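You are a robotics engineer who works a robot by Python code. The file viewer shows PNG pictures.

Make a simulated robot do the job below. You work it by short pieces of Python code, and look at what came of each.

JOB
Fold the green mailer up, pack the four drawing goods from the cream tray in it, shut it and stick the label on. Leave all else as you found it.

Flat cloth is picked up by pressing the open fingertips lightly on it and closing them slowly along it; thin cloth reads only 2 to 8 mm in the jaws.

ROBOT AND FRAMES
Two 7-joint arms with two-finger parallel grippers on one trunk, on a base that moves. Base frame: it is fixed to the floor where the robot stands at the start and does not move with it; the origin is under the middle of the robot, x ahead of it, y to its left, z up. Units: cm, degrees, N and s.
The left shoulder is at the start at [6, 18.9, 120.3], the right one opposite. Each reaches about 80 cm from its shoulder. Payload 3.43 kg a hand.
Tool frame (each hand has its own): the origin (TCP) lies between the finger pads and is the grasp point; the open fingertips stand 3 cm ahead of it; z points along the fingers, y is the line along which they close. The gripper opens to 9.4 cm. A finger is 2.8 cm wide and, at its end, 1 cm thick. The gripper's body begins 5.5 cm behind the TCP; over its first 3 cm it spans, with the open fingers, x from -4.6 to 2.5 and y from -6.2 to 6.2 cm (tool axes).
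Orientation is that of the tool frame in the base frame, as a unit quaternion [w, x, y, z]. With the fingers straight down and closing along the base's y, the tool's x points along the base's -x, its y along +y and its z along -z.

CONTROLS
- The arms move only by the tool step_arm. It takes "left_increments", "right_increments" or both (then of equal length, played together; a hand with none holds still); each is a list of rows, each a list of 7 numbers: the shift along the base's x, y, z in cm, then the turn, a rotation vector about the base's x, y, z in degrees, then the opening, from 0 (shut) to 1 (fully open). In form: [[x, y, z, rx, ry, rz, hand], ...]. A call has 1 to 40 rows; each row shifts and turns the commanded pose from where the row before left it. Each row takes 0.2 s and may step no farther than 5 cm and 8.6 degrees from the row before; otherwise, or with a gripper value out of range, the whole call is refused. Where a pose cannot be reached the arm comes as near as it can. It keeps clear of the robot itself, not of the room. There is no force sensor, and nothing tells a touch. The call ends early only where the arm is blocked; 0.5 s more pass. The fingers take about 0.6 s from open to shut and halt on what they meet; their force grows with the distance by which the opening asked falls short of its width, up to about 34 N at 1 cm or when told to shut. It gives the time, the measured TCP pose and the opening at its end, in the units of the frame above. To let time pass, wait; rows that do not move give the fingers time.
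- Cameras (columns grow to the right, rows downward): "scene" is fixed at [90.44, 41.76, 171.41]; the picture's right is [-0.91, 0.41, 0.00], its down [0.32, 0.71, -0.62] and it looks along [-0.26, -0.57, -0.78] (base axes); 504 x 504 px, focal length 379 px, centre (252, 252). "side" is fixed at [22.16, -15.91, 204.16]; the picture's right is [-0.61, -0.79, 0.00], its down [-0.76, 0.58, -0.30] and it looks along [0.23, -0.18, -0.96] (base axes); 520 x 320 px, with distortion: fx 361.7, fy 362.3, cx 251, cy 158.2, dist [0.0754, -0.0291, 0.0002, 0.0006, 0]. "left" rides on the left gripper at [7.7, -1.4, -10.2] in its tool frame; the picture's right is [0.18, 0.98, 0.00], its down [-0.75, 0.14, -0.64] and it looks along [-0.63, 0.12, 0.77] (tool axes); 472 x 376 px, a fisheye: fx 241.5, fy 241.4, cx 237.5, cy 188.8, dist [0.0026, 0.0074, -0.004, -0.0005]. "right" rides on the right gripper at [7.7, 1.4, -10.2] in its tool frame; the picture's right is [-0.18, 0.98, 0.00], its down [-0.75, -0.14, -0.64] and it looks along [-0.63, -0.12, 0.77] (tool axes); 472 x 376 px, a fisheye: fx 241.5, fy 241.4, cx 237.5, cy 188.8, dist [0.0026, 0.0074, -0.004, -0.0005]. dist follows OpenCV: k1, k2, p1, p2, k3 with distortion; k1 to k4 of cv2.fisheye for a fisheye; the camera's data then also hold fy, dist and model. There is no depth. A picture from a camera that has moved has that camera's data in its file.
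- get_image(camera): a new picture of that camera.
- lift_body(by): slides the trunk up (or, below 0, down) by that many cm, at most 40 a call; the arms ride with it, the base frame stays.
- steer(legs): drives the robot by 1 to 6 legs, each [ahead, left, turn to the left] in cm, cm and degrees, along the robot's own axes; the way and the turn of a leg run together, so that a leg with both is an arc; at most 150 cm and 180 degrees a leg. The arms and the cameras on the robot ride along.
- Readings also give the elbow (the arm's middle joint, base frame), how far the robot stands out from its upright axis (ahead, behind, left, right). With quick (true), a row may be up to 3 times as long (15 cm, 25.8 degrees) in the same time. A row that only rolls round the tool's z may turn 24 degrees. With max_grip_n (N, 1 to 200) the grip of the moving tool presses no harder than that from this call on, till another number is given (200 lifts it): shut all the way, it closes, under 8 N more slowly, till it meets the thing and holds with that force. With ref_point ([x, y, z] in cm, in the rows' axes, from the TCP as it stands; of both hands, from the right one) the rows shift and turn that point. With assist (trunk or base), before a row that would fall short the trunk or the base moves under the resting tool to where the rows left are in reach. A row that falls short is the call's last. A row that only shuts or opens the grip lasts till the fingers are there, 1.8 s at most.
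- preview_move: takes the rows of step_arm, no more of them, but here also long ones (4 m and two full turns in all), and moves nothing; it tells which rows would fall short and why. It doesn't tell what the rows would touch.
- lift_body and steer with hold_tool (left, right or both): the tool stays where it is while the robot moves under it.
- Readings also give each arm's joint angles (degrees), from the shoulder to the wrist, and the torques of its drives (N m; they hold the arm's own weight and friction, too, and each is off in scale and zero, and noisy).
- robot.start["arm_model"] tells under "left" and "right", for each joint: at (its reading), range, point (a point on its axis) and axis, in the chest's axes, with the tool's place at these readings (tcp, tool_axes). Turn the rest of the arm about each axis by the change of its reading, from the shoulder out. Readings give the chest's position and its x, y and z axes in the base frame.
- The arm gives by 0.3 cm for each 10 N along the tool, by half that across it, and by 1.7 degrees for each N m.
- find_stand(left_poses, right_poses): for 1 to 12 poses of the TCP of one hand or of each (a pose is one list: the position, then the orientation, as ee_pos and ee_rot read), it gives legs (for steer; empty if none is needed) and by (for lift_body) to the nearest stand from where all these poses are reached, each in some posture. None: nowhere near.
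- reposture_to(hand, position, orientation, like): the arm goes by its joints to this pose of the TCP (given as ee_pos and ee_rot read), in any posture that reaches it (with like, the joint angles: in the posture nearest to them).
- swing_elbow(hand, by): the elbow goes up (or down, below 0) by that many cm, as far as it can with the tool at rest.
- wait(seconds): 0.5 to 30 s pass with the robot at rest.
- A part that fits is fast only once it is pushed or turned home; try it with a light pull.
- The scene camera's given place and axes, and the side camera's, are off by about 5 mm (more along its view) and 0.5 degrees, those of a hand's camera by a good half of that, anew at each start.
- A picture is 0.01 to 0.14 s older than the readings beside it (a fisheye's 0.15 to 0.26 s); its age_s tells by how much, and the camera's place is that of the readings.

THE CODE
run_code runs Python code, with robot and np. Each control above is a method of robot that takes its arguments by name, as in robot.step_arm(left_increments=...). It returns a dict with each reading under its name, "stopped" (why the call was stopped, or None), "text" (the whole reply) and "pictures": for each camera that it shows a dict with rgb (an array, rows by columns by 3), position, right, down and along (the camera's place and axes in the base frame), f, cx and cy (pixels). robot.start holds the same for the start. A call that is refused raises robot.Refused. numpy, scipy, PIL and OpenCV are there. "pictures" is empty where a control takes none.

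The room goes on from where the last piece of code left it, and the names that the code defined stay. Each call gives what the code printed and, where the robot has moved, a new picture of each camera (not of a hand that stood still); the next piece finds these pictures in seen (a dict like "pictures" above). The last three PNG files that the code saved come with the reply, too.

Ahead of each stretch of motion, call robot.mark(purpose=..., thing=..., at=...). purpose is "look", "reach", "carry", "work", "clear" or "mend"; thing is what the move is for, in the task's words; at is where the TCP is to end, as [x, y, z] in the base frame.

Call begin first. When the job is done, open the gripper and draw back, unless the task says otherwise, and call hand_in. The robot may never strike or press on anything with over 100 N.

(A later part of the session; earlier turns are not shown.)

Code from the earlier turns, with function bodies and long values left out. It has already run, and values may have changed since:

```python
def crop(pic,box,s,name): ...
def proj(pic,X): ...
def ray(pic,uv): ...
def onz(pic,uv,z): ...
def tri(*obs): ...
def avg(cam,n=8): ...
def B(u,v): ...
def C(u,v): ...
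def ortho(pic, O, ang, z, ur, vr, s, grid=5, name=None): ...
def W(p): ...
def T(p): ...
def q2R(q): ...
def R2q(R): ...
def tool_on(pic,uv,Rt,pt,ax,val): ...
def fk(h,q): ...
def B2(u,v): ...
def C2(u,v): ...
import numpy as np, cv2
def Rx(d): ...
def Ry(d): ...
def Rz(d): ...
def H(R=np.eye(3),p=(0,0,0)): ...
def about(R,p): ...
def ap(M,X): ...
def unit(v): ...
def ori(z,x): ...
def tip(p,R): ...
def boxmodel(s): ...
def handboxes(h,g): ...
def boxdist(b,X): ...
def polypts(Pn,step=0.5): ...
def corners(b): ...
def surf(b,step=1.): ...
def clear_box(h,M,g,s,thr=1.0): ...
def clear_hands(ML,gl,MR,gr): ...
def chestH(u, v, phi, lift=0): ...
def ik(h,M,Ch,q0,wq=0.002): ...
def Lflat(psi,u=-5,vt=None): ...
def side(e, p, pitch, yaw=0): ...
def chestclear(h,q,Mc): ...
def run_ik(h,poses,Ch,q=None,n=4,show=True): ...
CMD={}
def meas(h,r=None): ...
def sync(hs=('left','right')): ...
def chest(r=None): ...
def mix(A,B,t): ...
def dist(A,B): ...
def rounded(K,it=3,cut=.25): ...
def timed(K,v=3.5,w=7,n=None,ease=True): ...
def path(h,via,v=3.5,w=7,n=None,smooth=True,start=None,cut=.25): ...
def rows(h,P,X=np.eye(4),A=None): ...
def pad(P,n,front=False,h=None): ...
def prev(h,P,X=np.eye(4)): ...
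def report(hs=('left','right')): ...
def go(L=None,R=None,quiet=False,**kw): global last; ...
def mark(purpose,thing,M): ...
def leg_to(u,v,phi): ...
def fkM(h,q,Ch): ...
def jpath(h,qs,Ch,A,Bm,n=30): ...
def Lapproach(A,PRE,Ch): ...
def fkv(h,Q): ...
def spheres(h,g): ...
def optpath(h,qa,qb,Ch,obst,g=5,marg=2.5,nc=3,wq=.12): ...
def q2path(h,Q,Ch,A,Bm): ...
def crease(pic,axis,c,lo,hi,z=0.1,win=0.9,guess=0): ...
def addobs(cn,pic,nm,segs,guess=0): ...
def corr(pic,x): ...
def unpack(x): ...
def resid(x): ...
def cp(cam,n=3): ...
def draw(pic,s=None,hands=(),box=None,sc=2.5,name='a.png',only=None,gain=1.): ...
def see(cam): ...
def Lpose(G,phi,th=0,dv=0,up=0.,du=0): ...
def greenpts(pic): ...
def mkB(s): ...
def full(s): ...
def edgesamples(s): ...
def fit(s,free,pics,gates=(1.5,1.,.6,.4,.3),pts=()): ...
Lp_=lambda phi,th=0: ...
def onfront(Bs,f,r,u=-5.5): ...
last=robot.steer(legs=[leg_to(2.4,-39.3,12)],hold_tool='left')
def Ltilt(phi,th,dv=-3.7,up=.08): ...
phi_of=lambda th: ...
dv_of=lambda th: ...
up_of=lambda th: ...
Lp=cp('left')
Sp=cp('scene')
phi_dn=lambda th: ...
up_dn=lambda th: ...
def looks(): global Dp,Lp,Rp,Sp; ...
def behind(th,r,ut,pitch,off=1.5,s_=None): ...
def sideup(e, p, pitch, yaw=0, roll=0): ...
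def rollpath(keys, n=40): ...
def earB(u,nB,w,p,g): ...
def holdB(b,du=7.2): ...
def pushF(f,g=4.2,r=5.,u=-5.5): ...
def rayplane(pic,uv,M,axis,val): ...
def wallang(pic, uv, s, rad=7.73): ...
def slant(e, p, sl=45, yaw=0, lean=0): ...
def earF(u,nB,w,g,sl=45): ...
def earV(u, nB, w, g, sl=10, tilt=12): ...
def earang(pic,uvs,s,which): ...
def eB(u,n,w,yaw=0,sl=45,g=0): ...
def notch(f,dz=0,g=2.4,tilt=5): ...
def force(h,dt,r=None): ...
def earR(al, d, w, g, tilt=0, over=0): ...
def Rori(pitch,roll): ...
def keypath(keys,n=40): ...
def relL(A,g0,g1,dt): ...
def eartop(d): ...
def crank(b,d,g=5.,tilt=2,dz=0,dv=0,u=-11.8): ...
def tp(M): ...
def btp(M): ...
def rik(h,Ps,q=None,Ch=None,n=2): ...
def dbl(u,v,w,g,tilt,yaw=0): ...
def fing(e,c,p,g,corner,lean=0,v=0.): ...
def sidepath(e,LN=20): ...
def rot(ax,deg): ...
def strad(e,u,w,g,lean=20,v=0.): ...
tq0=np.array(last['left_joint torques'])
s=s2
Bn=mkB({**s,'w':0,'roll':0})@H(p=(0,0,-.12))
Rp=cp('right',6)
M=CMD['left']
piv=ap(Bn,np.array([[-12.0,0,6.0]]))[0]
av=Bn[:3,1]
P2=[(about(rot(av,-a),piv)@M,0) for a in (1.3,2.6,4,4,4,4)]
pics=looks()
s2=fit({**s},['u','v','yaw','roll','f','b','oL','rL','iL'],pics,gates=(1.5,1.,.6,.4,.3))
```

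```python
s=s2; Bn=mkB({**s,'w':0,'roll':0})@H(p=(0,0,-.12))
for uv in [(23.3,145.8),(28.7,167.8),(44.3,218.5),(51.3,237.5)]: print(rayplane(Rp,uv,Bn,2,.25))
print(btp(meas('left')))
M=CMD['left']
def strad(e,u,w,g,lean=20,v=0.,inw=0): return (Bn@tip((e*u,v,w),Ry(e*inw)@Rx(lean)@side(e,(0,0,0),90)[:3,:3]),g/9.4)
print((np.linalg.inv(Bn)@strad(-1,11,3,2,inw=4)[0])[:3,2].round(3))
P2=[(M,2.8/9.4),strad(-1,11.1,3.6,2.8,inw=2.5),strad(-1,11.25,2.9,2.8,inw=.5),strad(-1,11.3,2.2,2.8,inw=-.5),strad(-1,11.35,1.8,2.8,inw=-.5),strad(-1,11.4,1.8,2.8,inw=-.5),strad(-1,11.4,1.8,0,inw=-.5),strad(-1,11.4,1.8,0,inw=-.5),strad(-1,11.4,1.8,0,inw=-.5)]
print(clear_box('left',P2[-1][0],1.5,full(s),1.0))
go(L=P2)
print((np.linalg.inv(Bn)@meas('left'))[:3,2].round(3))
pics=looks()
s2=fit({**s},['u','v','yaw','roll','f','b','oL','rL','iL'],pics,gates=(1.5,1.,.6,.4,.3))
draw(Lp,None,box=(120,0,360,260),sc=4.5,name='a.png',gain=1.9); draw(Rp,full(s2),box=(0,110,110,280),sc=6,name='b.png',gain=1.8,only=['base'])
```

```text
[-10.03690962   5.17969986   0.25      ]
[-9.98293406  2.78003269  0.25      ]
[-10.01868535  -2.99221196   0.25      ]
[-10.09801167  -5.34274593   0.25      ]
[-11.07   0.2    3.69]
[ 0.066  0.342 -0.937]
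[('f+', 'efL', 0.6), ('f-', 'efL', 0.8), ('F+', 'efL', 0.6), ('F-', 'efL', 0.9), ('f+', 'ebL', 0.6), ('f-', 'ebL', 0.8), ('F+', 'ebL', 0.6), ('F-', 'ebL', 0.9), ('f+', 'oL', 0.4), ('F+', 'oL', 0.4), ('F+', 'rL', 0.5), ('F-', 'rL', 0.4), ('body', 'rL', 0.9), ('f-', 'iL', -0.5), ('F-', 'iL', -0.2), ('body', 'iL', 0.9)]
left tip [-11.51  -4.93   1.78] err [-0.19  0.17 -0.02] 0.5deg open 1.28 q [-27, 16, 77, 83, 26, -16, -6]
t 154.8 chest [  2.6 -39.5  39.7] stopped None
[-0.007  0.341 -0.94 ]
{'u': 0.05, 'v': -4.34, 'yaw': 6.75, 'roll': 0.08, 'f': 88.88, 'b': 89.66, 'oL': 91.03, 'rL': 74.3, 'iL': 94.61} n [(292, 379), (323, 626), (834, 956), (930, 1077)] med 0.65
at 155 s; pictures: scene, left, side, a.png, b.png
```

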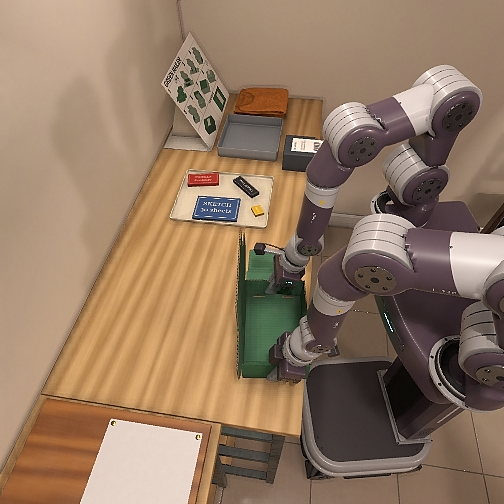

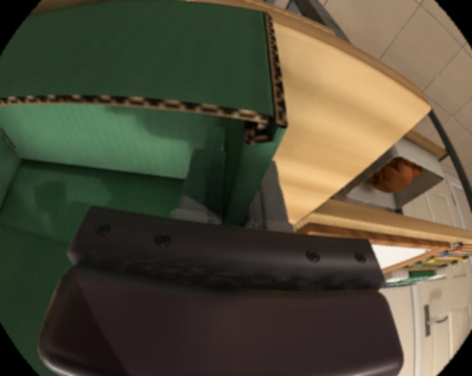

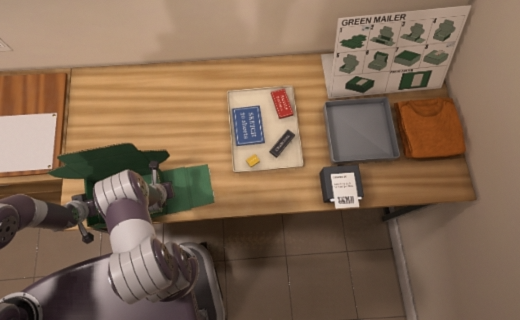

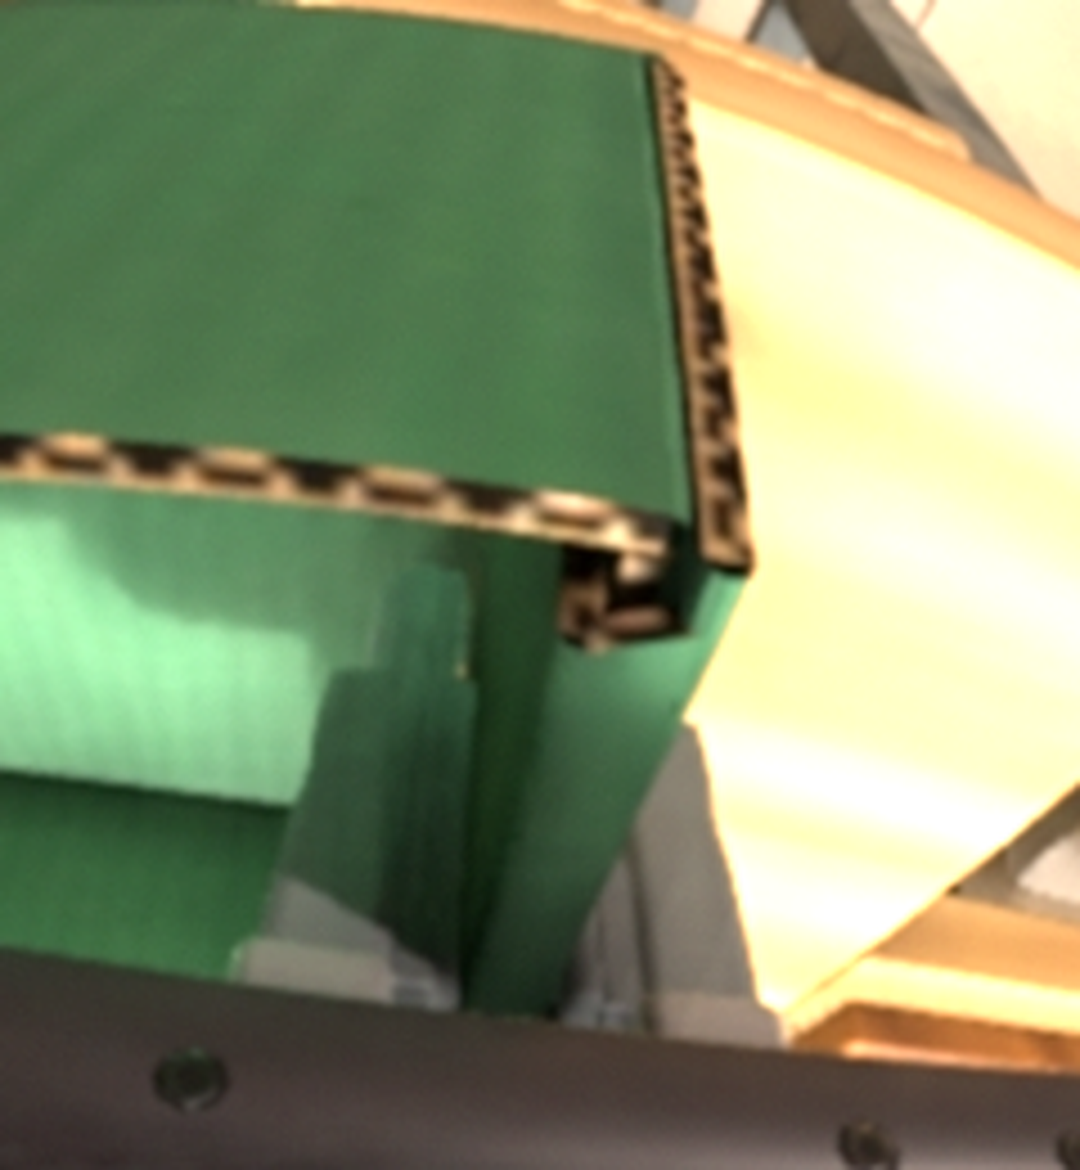

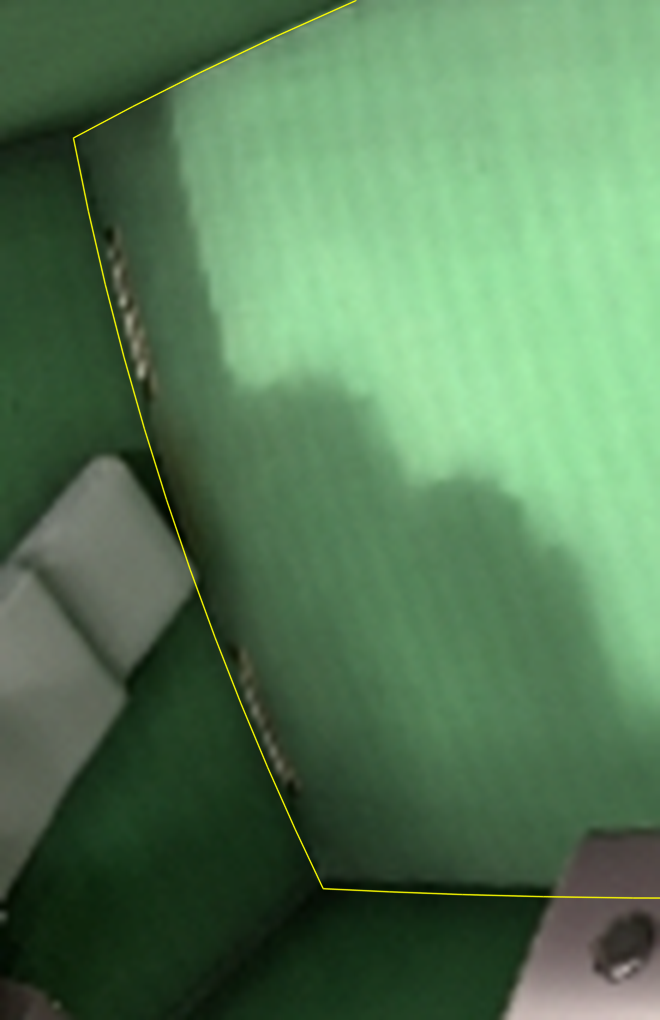

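```python
s=s2; Bn=mkB({**s,'w':0,'roll':0})@H(p=(0,0,-.12))
M=CMD['left']; t0=tp(M); print(btp(M))
def leanM(M,a,dz,dv=0): return H(p=Bn[:3,:3]@np.array([0,dv,dz]))@about(rot(Bn[:3,0],a),tp(M))@M
g=1.4/9.4
tq0=np.array(last['left_joint torques'])
P2=[(M,g),(leanM(M,2,0,.2),g),(leanM(M,4,-.08,.4),g),(leanM(M,5.5,-.18,.55),g),(leanM(M,6,-.3,.6),g)]
go(L=P2)
print(force('left',np.array(last['left_joint torques'])-tq0),btp(meas('left')))
pics=looks()
s2=fit({**s},['u','v','yaw','roll','f','b','oL','rL','iL'],pics,gates=(1.5,1.,.6,.4,.3))
draw(Lp,None,box=(120,0,360,260),sc=4.5,name='a.png',gain=1.9); draw(Rp,None,box=(0,110,110,330),sc=5,name='b.png',gain=1.8)
```

```text
[-11.39   0.58   1.8 ]
left tip [-11.51  -4.44   1.68] err [-0.14  0.06  0.17] 1.0deg open 1.7 q [-28, 15, 82, 82, 23, -25, -1]
t 156.2 chest [  2.6 -39.5  39.7] stopped None
[-1.4  1.9 -5.4] [-11.49   1.26   1.68]
{'u': -0.06, 'v': -4.1, 'yaw': 6.3, 'roll': 0.14, 'f': 88.11, 'b': 90.03, 'oL': 91.77, 'rL': 66.25, 'iL': 101.34} n [(295, 410), (334, 625), (853, 958), (904, 1074)] med 0.59
at 156 s; pictures: scene, left, side, a.png, b.png
```

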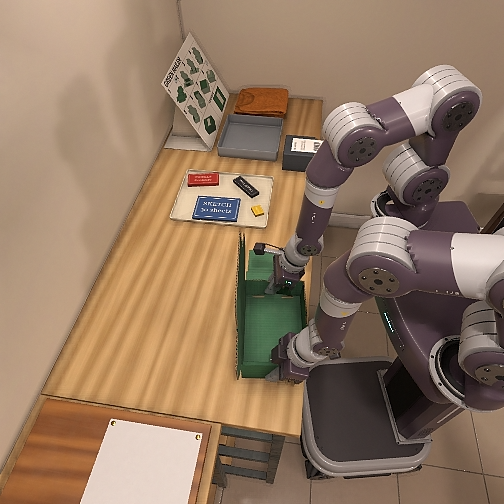

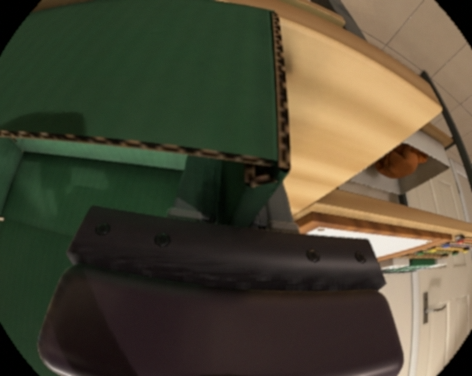

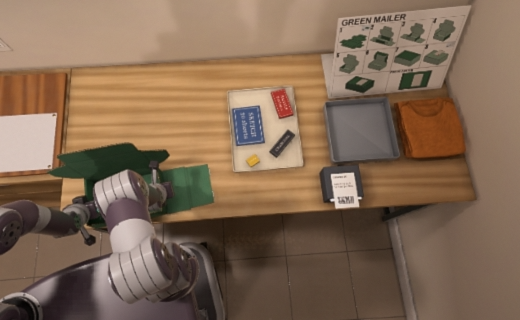

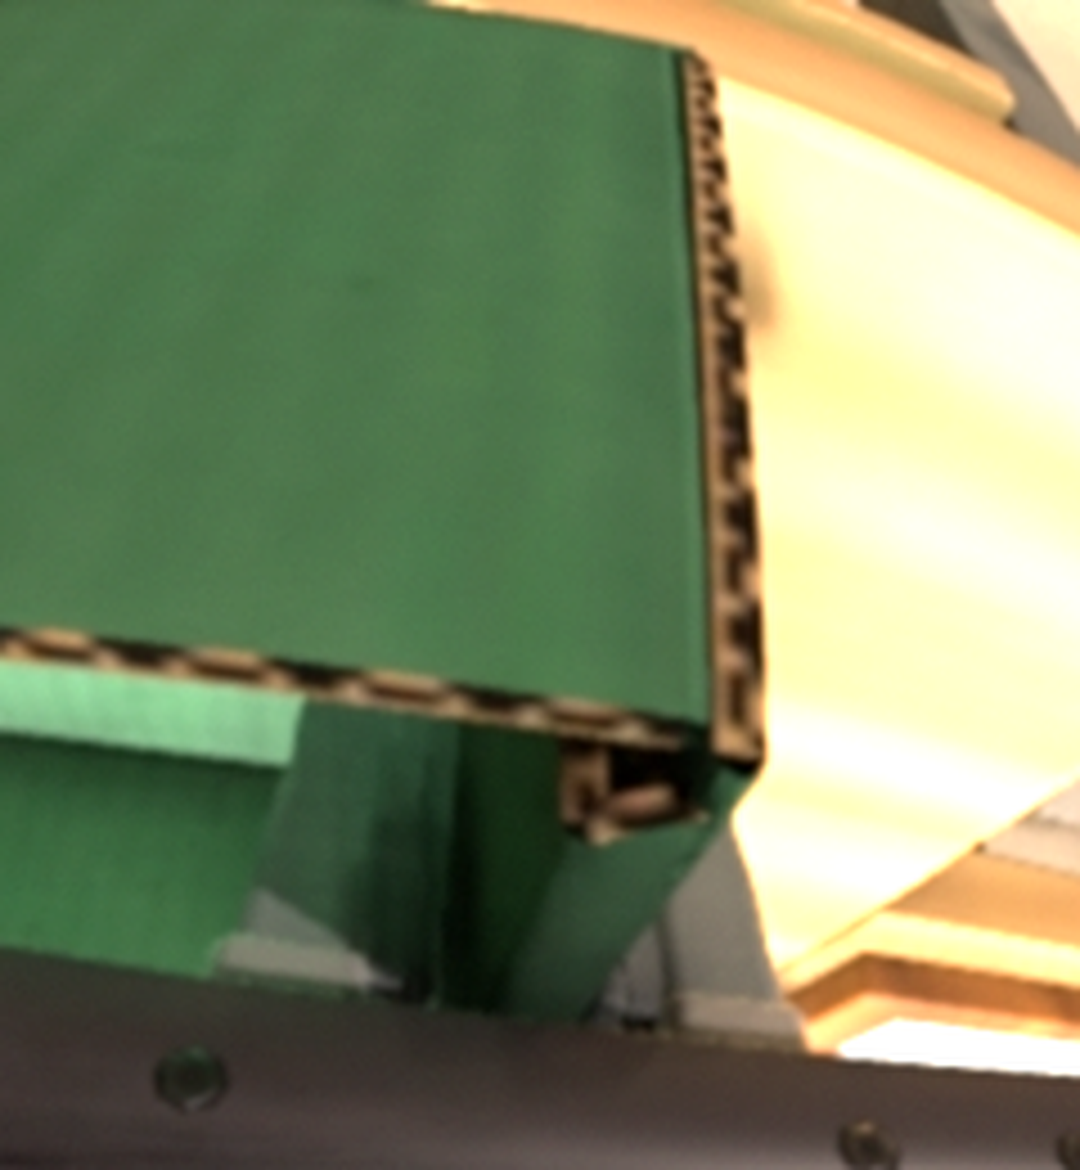

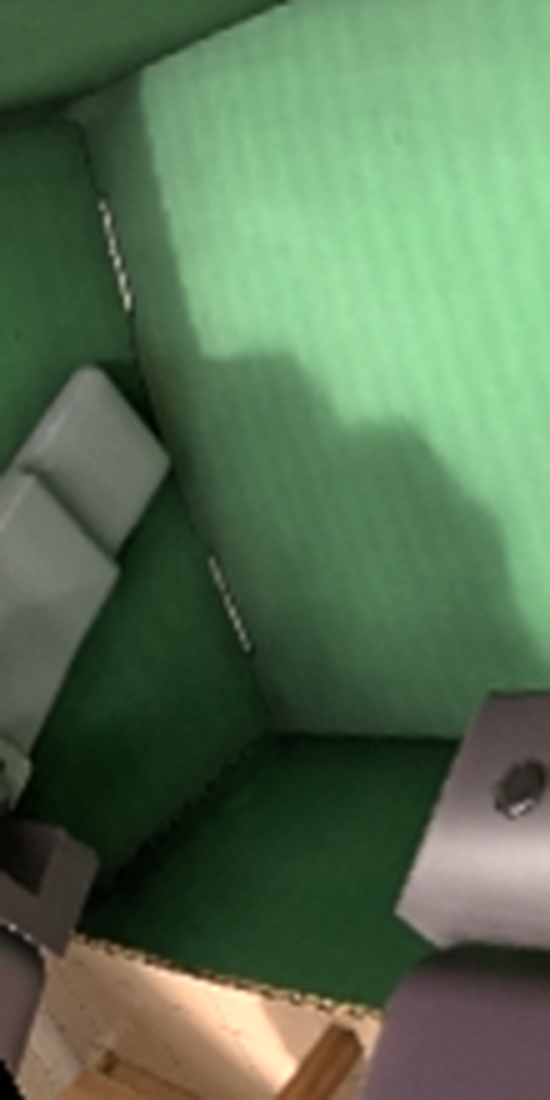

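```python
s=s2; Bn=mkB({**s,'w':0,'roll':0})@H(p=(0,0,-.12))
Rp=cp('right',8)
for uv in [(20.6,150.8),(25.8,171.5),(42.4,221.5),(49.6,239.5)]: print(rayplane(Rp,uv,Bn,2,.25))
draw(Rp,None,box=(5,135,65,255),sc=9,name='b.png',gain=2.0)
draw(Rp,None,box=(0,250,70,330),sc=10,name='c.png',gain=2.0)
Lp=cp('left',6); draw(Lp,None,box=(230,150,310,235),sc=11,name='a.png',gain=2.5)
print(last['left_joint torques'],tq0)
print(robot.start['text'][:1500])
```

```text
[-10.85609308   5.04543388   0.25      ]
[-10.85322875   2.73184502   0.25      ]
[-10.82565008  -3.13115014   0.25      ]
[-10.85432104  -5.41736218   0.25      ]
[0.79, -6.52, -5.03, 0.06, -0.06, 0.29, -0.12] [ 0.3  -7.5  -6.38  0.29 -0.4   0.27 -0.27]
t: 0.0
left_ee_pos: [50.07, 25.29, 98.06]
left_ee_rot: [-0.001, 0.0, 1.0, 0.0]
left_opening: 9.4
left_joint angles: [8.2, 43.9, 8.4, 92.2, 0.0, 35.4, -8.2]
left_joint torques: [0.34, -15.68, -10.69, -1.96, -0.01, 0.22, -0.03]
left_elbow: [31.4, 22.4, 138.42]
right_ee_pos: [31.43, -15.45, 95.13]
right_ee_rot: [-0.001, -0.001, 1.0, 0.0]
right_opening: 9.4
right_joint angles: [-7.6, 19.4, 32.3, 123.9, -0.1, 4.4, 7.6]
right_joint torques: [0.96, -9.71, -8.53, -2.02, 0.15, 0.13, -0.07]
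right_elbow: [25.55, -16.37, 142.15]
trunk travel left (down, up): [-77.5, 21.5]
robot x, y, heading: [0.17, 0.18, 0.1]
stands out: [54.7, 23.0, 31.4, 26.2]
chest position: [0.15, 0.13, 120.37]
chest axes: [[1.0, 0.0, -0.0018], [0.0, 1.0, -0.0003], [0.0018, 0.0003, 1.0]]
at 156 s; pictures: b.png, c.png, a.png
```

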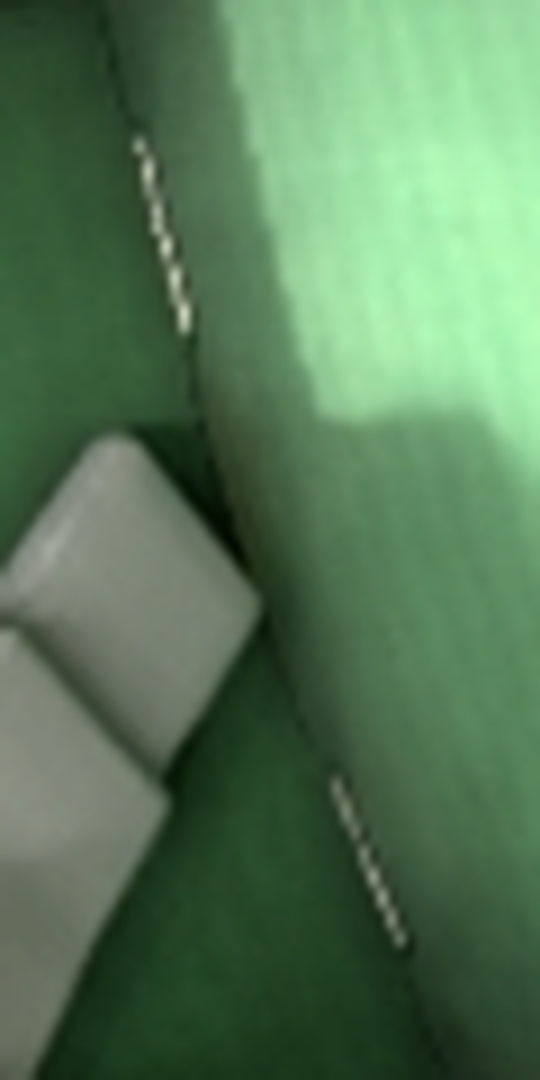

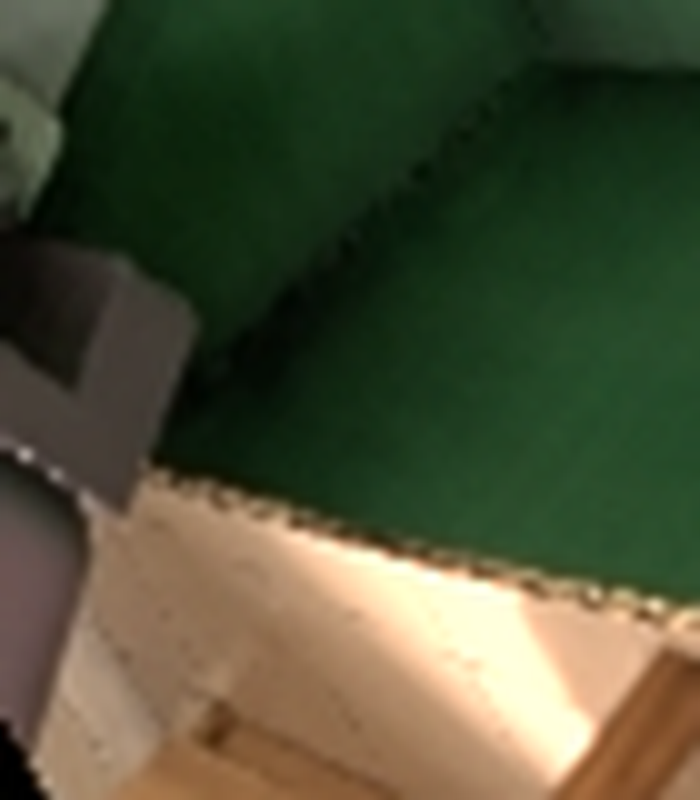

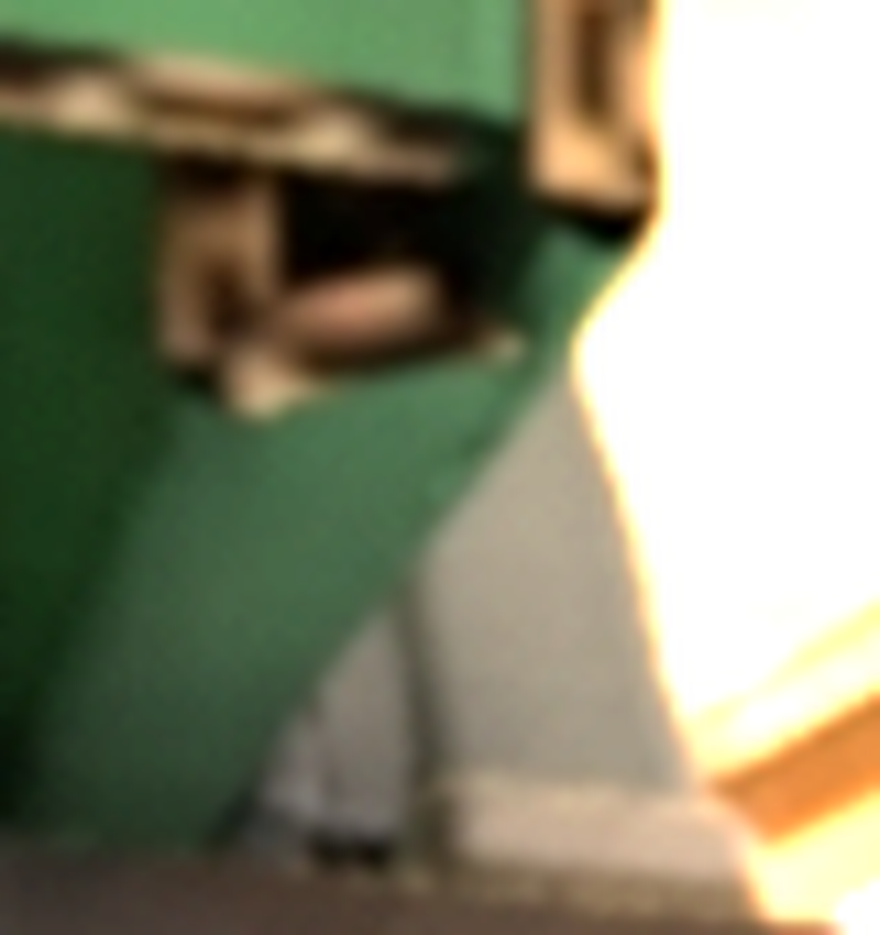

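```python
M=CMD['left']; piv=ap(Bn,np.array([[-11.5,0,4.8]]))[0]; av=Bn[:3,1]
tq0=np.array(last['left_joint torques'])
M1=about(rot(av,4.5),piv)@H(p=(0,0,.1))@M
print(btp(M1),(np.linalg.inv(Bn)@M1)[:3,2].round(3))
P2=[(mix(M,M1,t),0) for t in (.35,.7,1,1)]+[(H(p=(0,0,-d))@M1,0) for d in (.2,.4,.6,.7)]
go(L=P2,max_grip_n=16)
print(force('left',np.array(last['left_joint torques'])-tq0),btp(meas('left')),(np.linalg.inv(Bn)@meas('left'))[:3,2].round(3))
pics=looks()
s2=fit({**s},['u','v','yaw','roll','f','b','oL','rL','iL'],pics,gates=(1.5,1.,.6,.4,.3))
Rp=cp('right',8); draw(Rp,None,box=(5,135,65,255),sc=9,name='b.png',gain=2.0)
Lp=cp('left',6); draw(Lp,None,box=(200,130,330,245),sc=8,name='a.png',gain=2.5)
```

```text
[-11.57   0.84   1.6 ] [-0.074  0.438 -0.896]
left tip [-11.83  -4.33   1.57] err [-0.26  0.18  0.68] 1.8deg open 1.71 q [-30, 18, 78, 83, 32, -26, -9]
t 158.0 chest [  2.6 -39.6  39.7] stopped None
[  5.3   2.6 -18.5] [-11.72   1.07   1.57] [-0.045  0.443 -0.895]
{'u': -0.04, 'v': -4.17, 'yaw': 6.2, 'roll': -0.21, 'f': 89.42, 'b': 89.65, 'oL': 91.96, 'rL': 64.01, 'iL': 102.07} n [(308, 390), (320, 620), (870, 958), (945, 1109)] med 0.66
at 158 s; pictures: scene, left, side, b.png, a.png
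```

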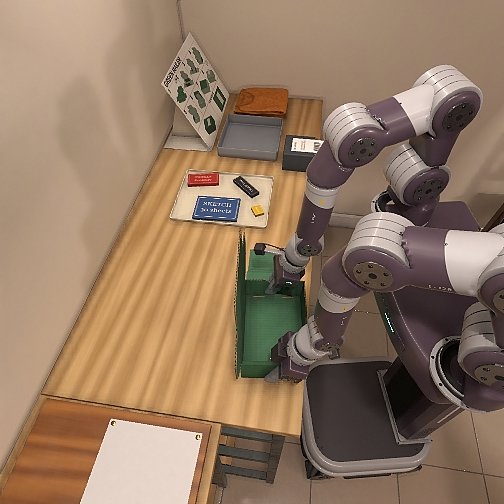

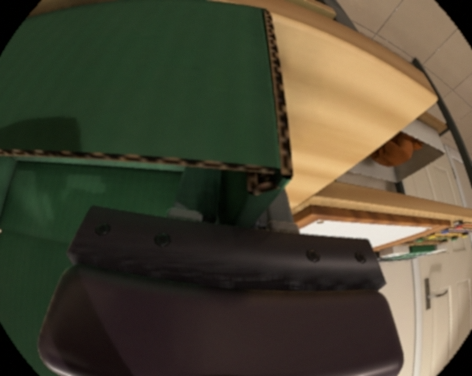

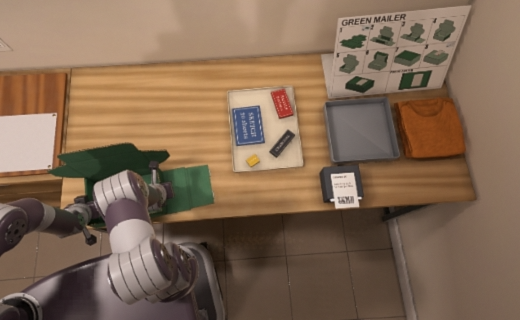

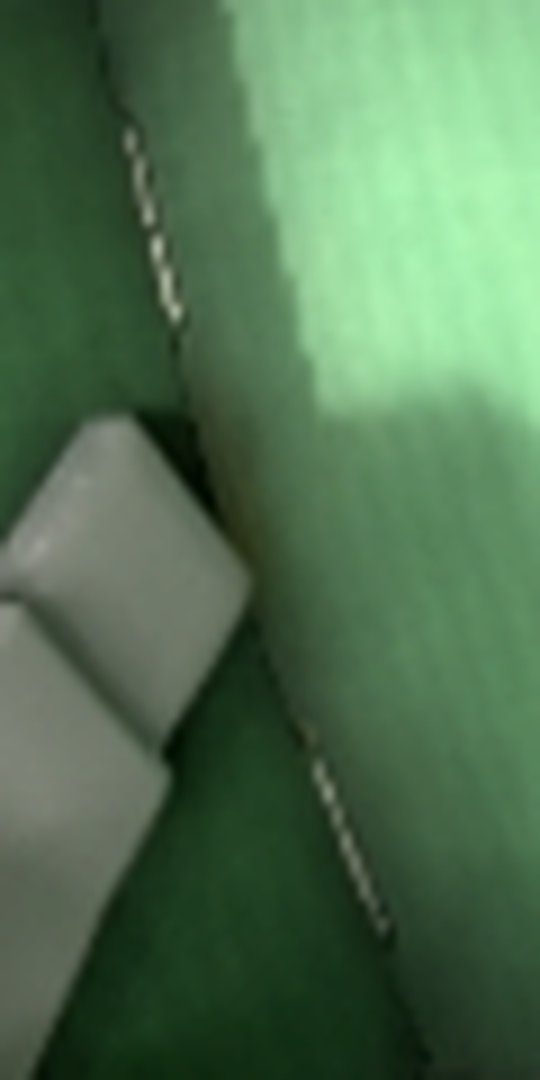

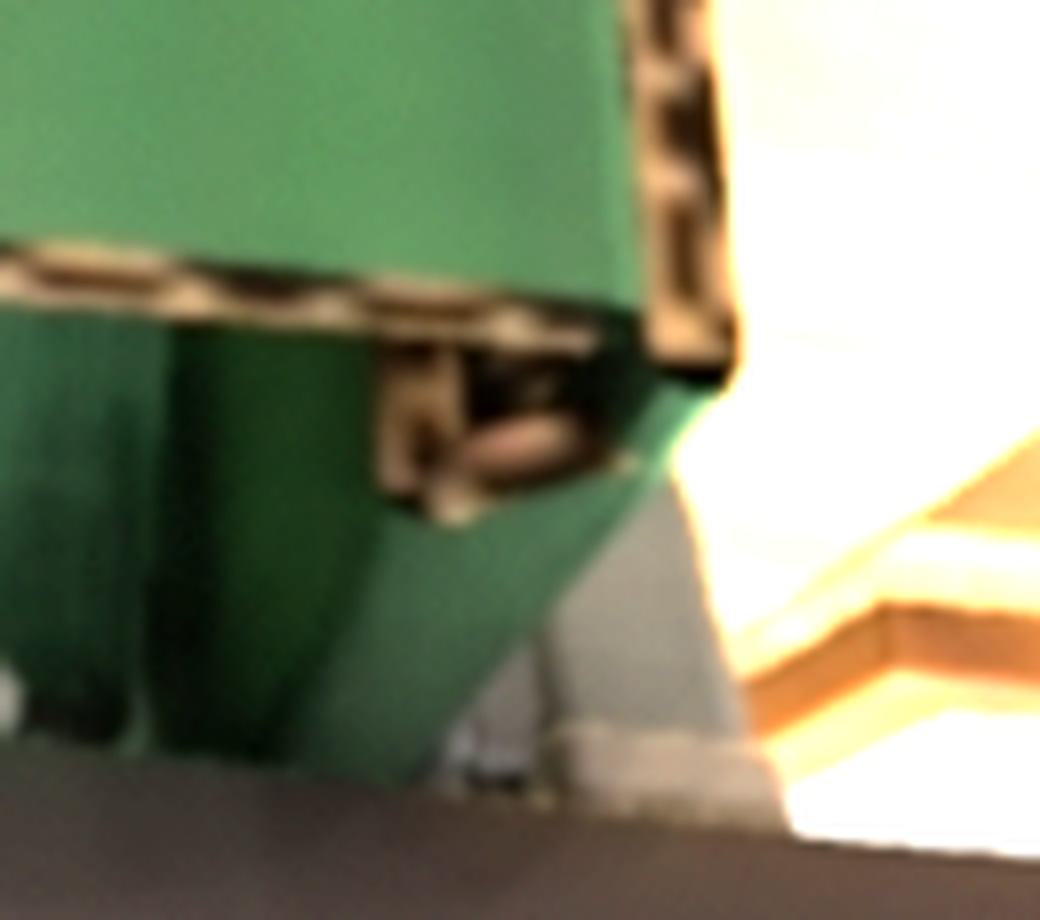

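```python
M=CMD['left']
go(L=[(M,0)]*4,max_grip_n=200)
print(force('left',np.array(last['left_joint torques'])-tq0),btp(meas('left')),(np.linalg.inv(Bn)@meas('left'))[:3,2].round(3))
pics=looks()
s2=fit({**s},['u','v','yaw','roll','f','b','oL','rL','iL'],pics,gates=(1.5,1.,.6,.4,.3))
Rp=cp('right',8); draw(Rp,None,box=(5,135,65,255),sc=9,name='b.png',gain=2.0)
Lp=cp('left',6); draw(Lp,None,box=(200,130,330,245),sc=8,name='a.png',gain=2.5)
```

```text
left tip [-11.76  -4.38   1.52] err [-0.23  0.15  0.64] 2.6deg open 1.41 q [-30, 17, 79, 82, 30, -25, -7]
t 158.9 chest [  2.5 -39.7  39.6] stopped None
[  6.2   2.9 -14.8] [-11.65   1.01   1.52] [-0.033  0.438 -0.899]
{'u': -0.01, 'v': -4.24, 'yaw': 6.22, 'roll': -0.12, 'f': 90.02, 'b': 89.51, 'oL': 91.6, 'rL': 79.01, 'iL': 90.86} n [(314, 395), (319, 633), (853, 953), (931, 1077)] med 0.67
at 159 s; pictures: scene, side, b.png, a.png
```

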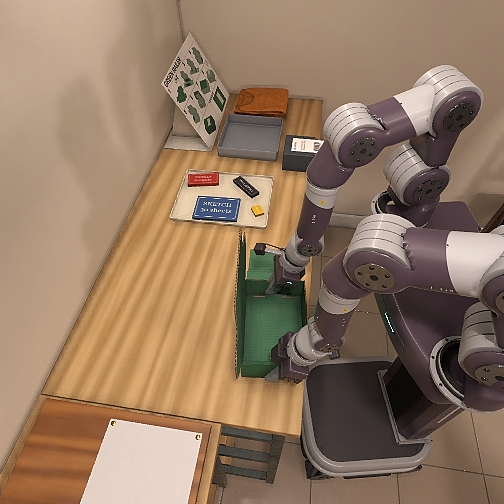

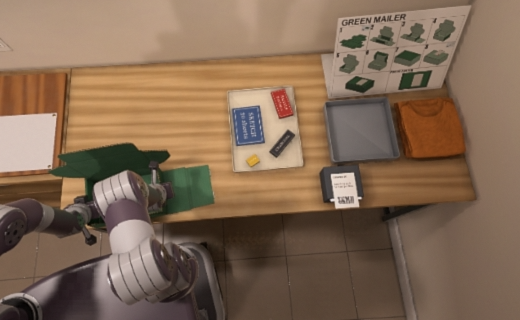

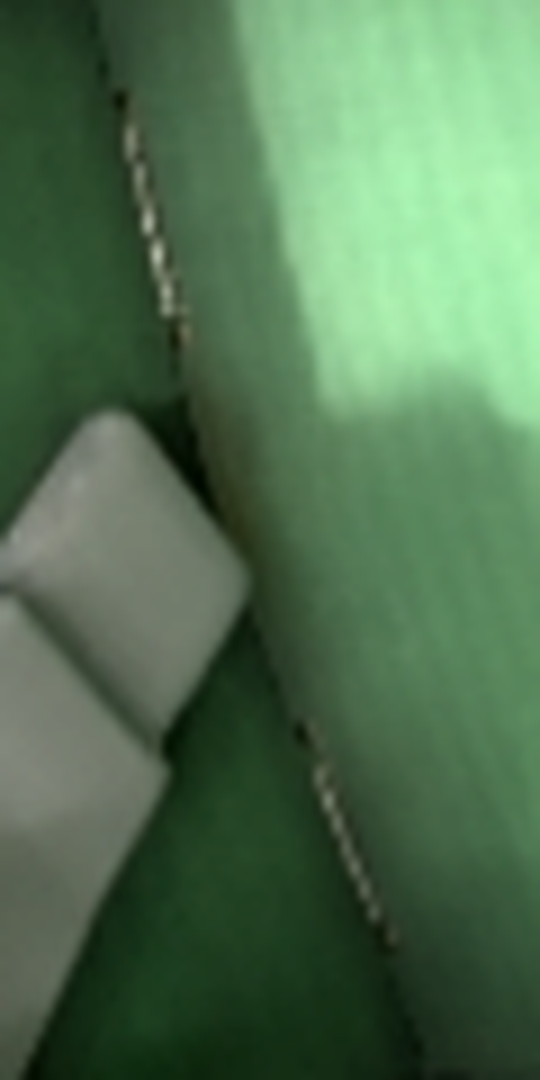

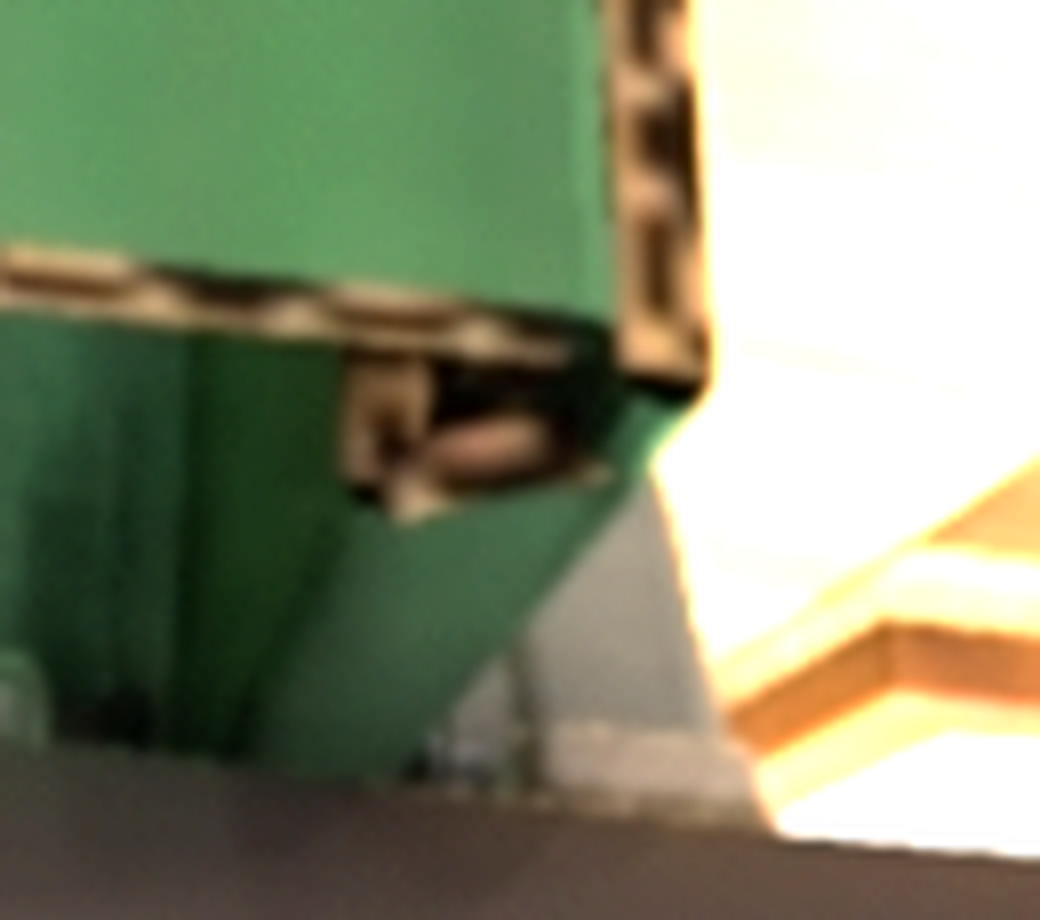

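```python
M=H(p=(0,0,-.1))@CMD['left']
go(L=[(M,0)]*4,max_grip_n=12)
print(force('left',np.array(last['left_joint torques'])-tq0),btp(meas('left')),(np.linalg.inv(Bn)@meas('left'))[:3,2].round(3))
pics=looks()
s2=fit({**s},['u','v','yaw','roll','f','b','oL','rL','iL'],pics,gates=(1.5,1.,.6,.4,.3))
Rp=cp('right',8); draw(Rp,None,box=(5,135,65,255),sc=9,name='b.png',gain=2.0)
Lp=cp('left',6); draw(Lp,None,box=(200,130,330,245),sc=8,name='a.png',gain=2.5)
```

```text
left tip [-11.74  -4.43   1.44] err [-0.15  0.1   0.65] 1.3deg open 1.56 q [-30, 19, 78, 83, 33, -26, -10]
t 159.8 chest [  2.6 -39.6  39.6] stopped None
[  3.8   3.9 -16.6] [-11.64   0.96   1.44] [-0.054  0.437 -0.898]
{'u': 0.02, 'v': -4.26, 'yaw': 5.99, 'roll': 0.22, 'f': 91.73, 'b': 89.66, 'oL': 92.15, 'rL': 72.26, 'iL': 97.61} n [(308, 398), (313, 623), (834, 947), (775, 1124)] med 0.49
at 160 s; pictures: scene, side, b.png, a.png
```

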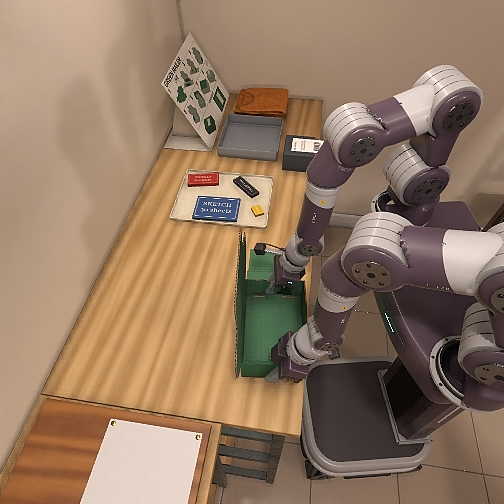

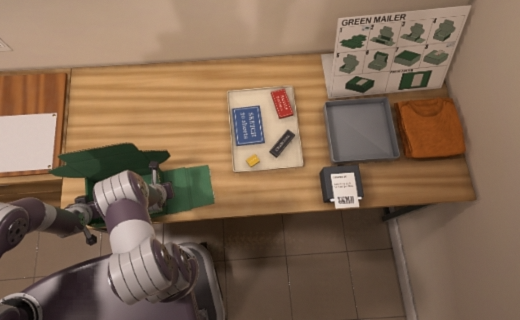

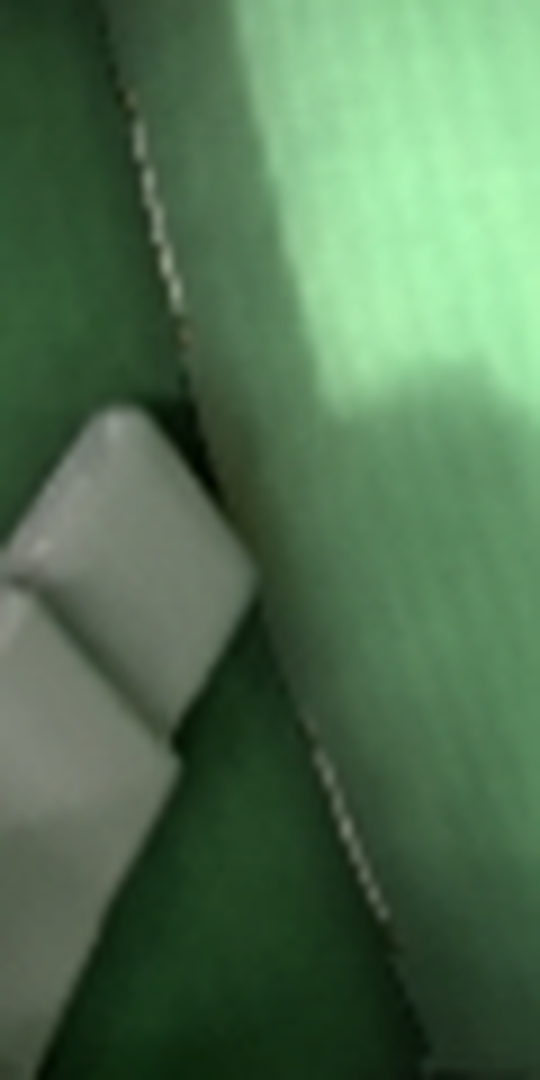

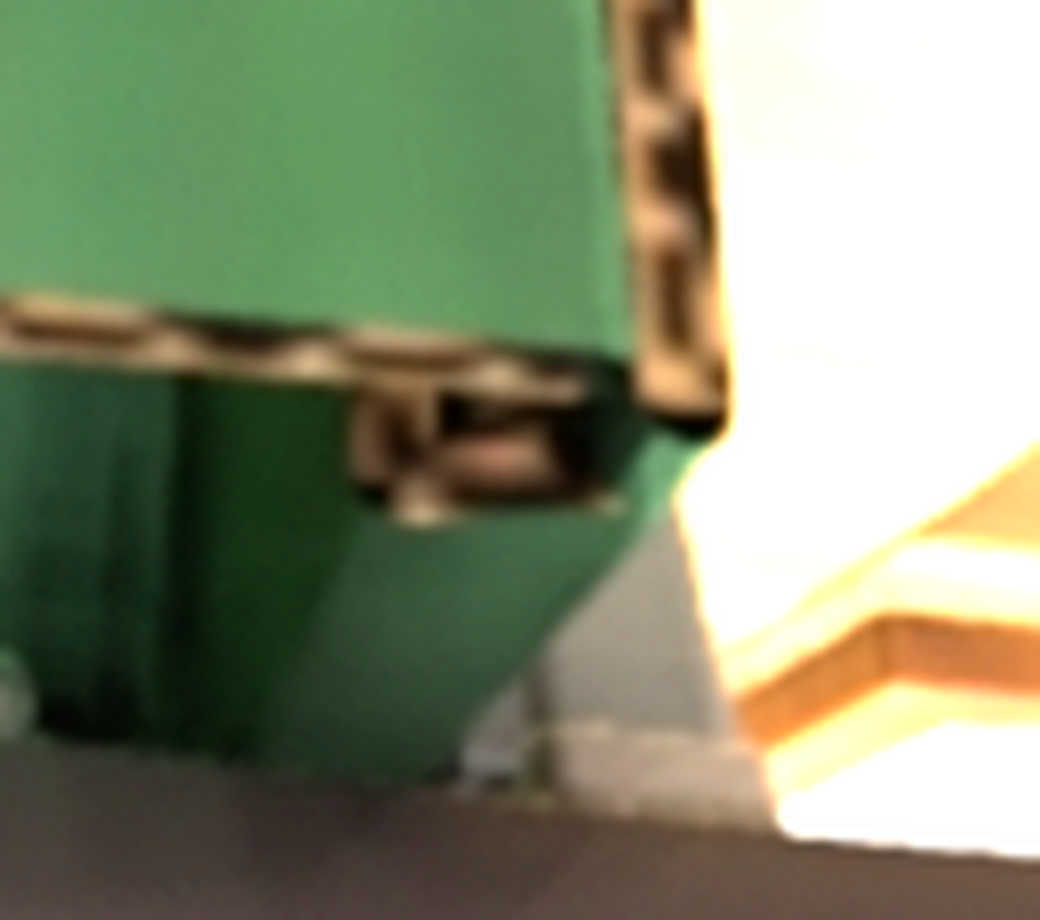

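```python
s=s2; Bn=mkB({**s,'w':0,'roll':0})@H(p=(0,0,-.12))
M=CMD['left']; M1=strad(-1,11.5,2.6,3.,lean=22,v=.6,inw=-1)[0]
mark('work','left side wall (check that the tabs hold)',M1)
P2=[(M,3/9.4),(M,3/9.4)]+[(mix(M,M1,t),3/9.4) for t in (.4,.8,1)]
go(L=P2,max_grip_n=200)
pics=looks()
s2=fit({**s,'rL':88,'iL':90,'oL':91,'f':89},['u','v','yaw','f','b','oL','rL','iL'],pics,gates=(1.5,1.,.6,.4,.3))
Rp=cp('right',8); draw(Rp,None,box=(5,135,65,255),sc=9,name='b.png',gain=2.0)
Lp=cp('left',6); draw(Lp,None,box=(150,0,350,245),sc=5,name='a.png',gain=2.2)
```

```text
left tip [-11.64  -4.59   2.51] err [-0.19  0.26 -0.09] 0.6deg open 3.08 q [-27, 14, 78, 84, 27, -19, -6]
t 161.6 chest [  2.7 -39.3  39.6] stopped None
{'u': 0.07, 'v': -4.12, 'yaw': 6.49, 'f': 87.55, 'b': 89.96, 'oL': 88.06, 'rL': 93.85, 'iL': 84.8} n [(287, 393), (329, 628), (841, 951), (912, 1105)] med 0.69
at 162 s; pictures: scene, left, side, b.png, a.png
```

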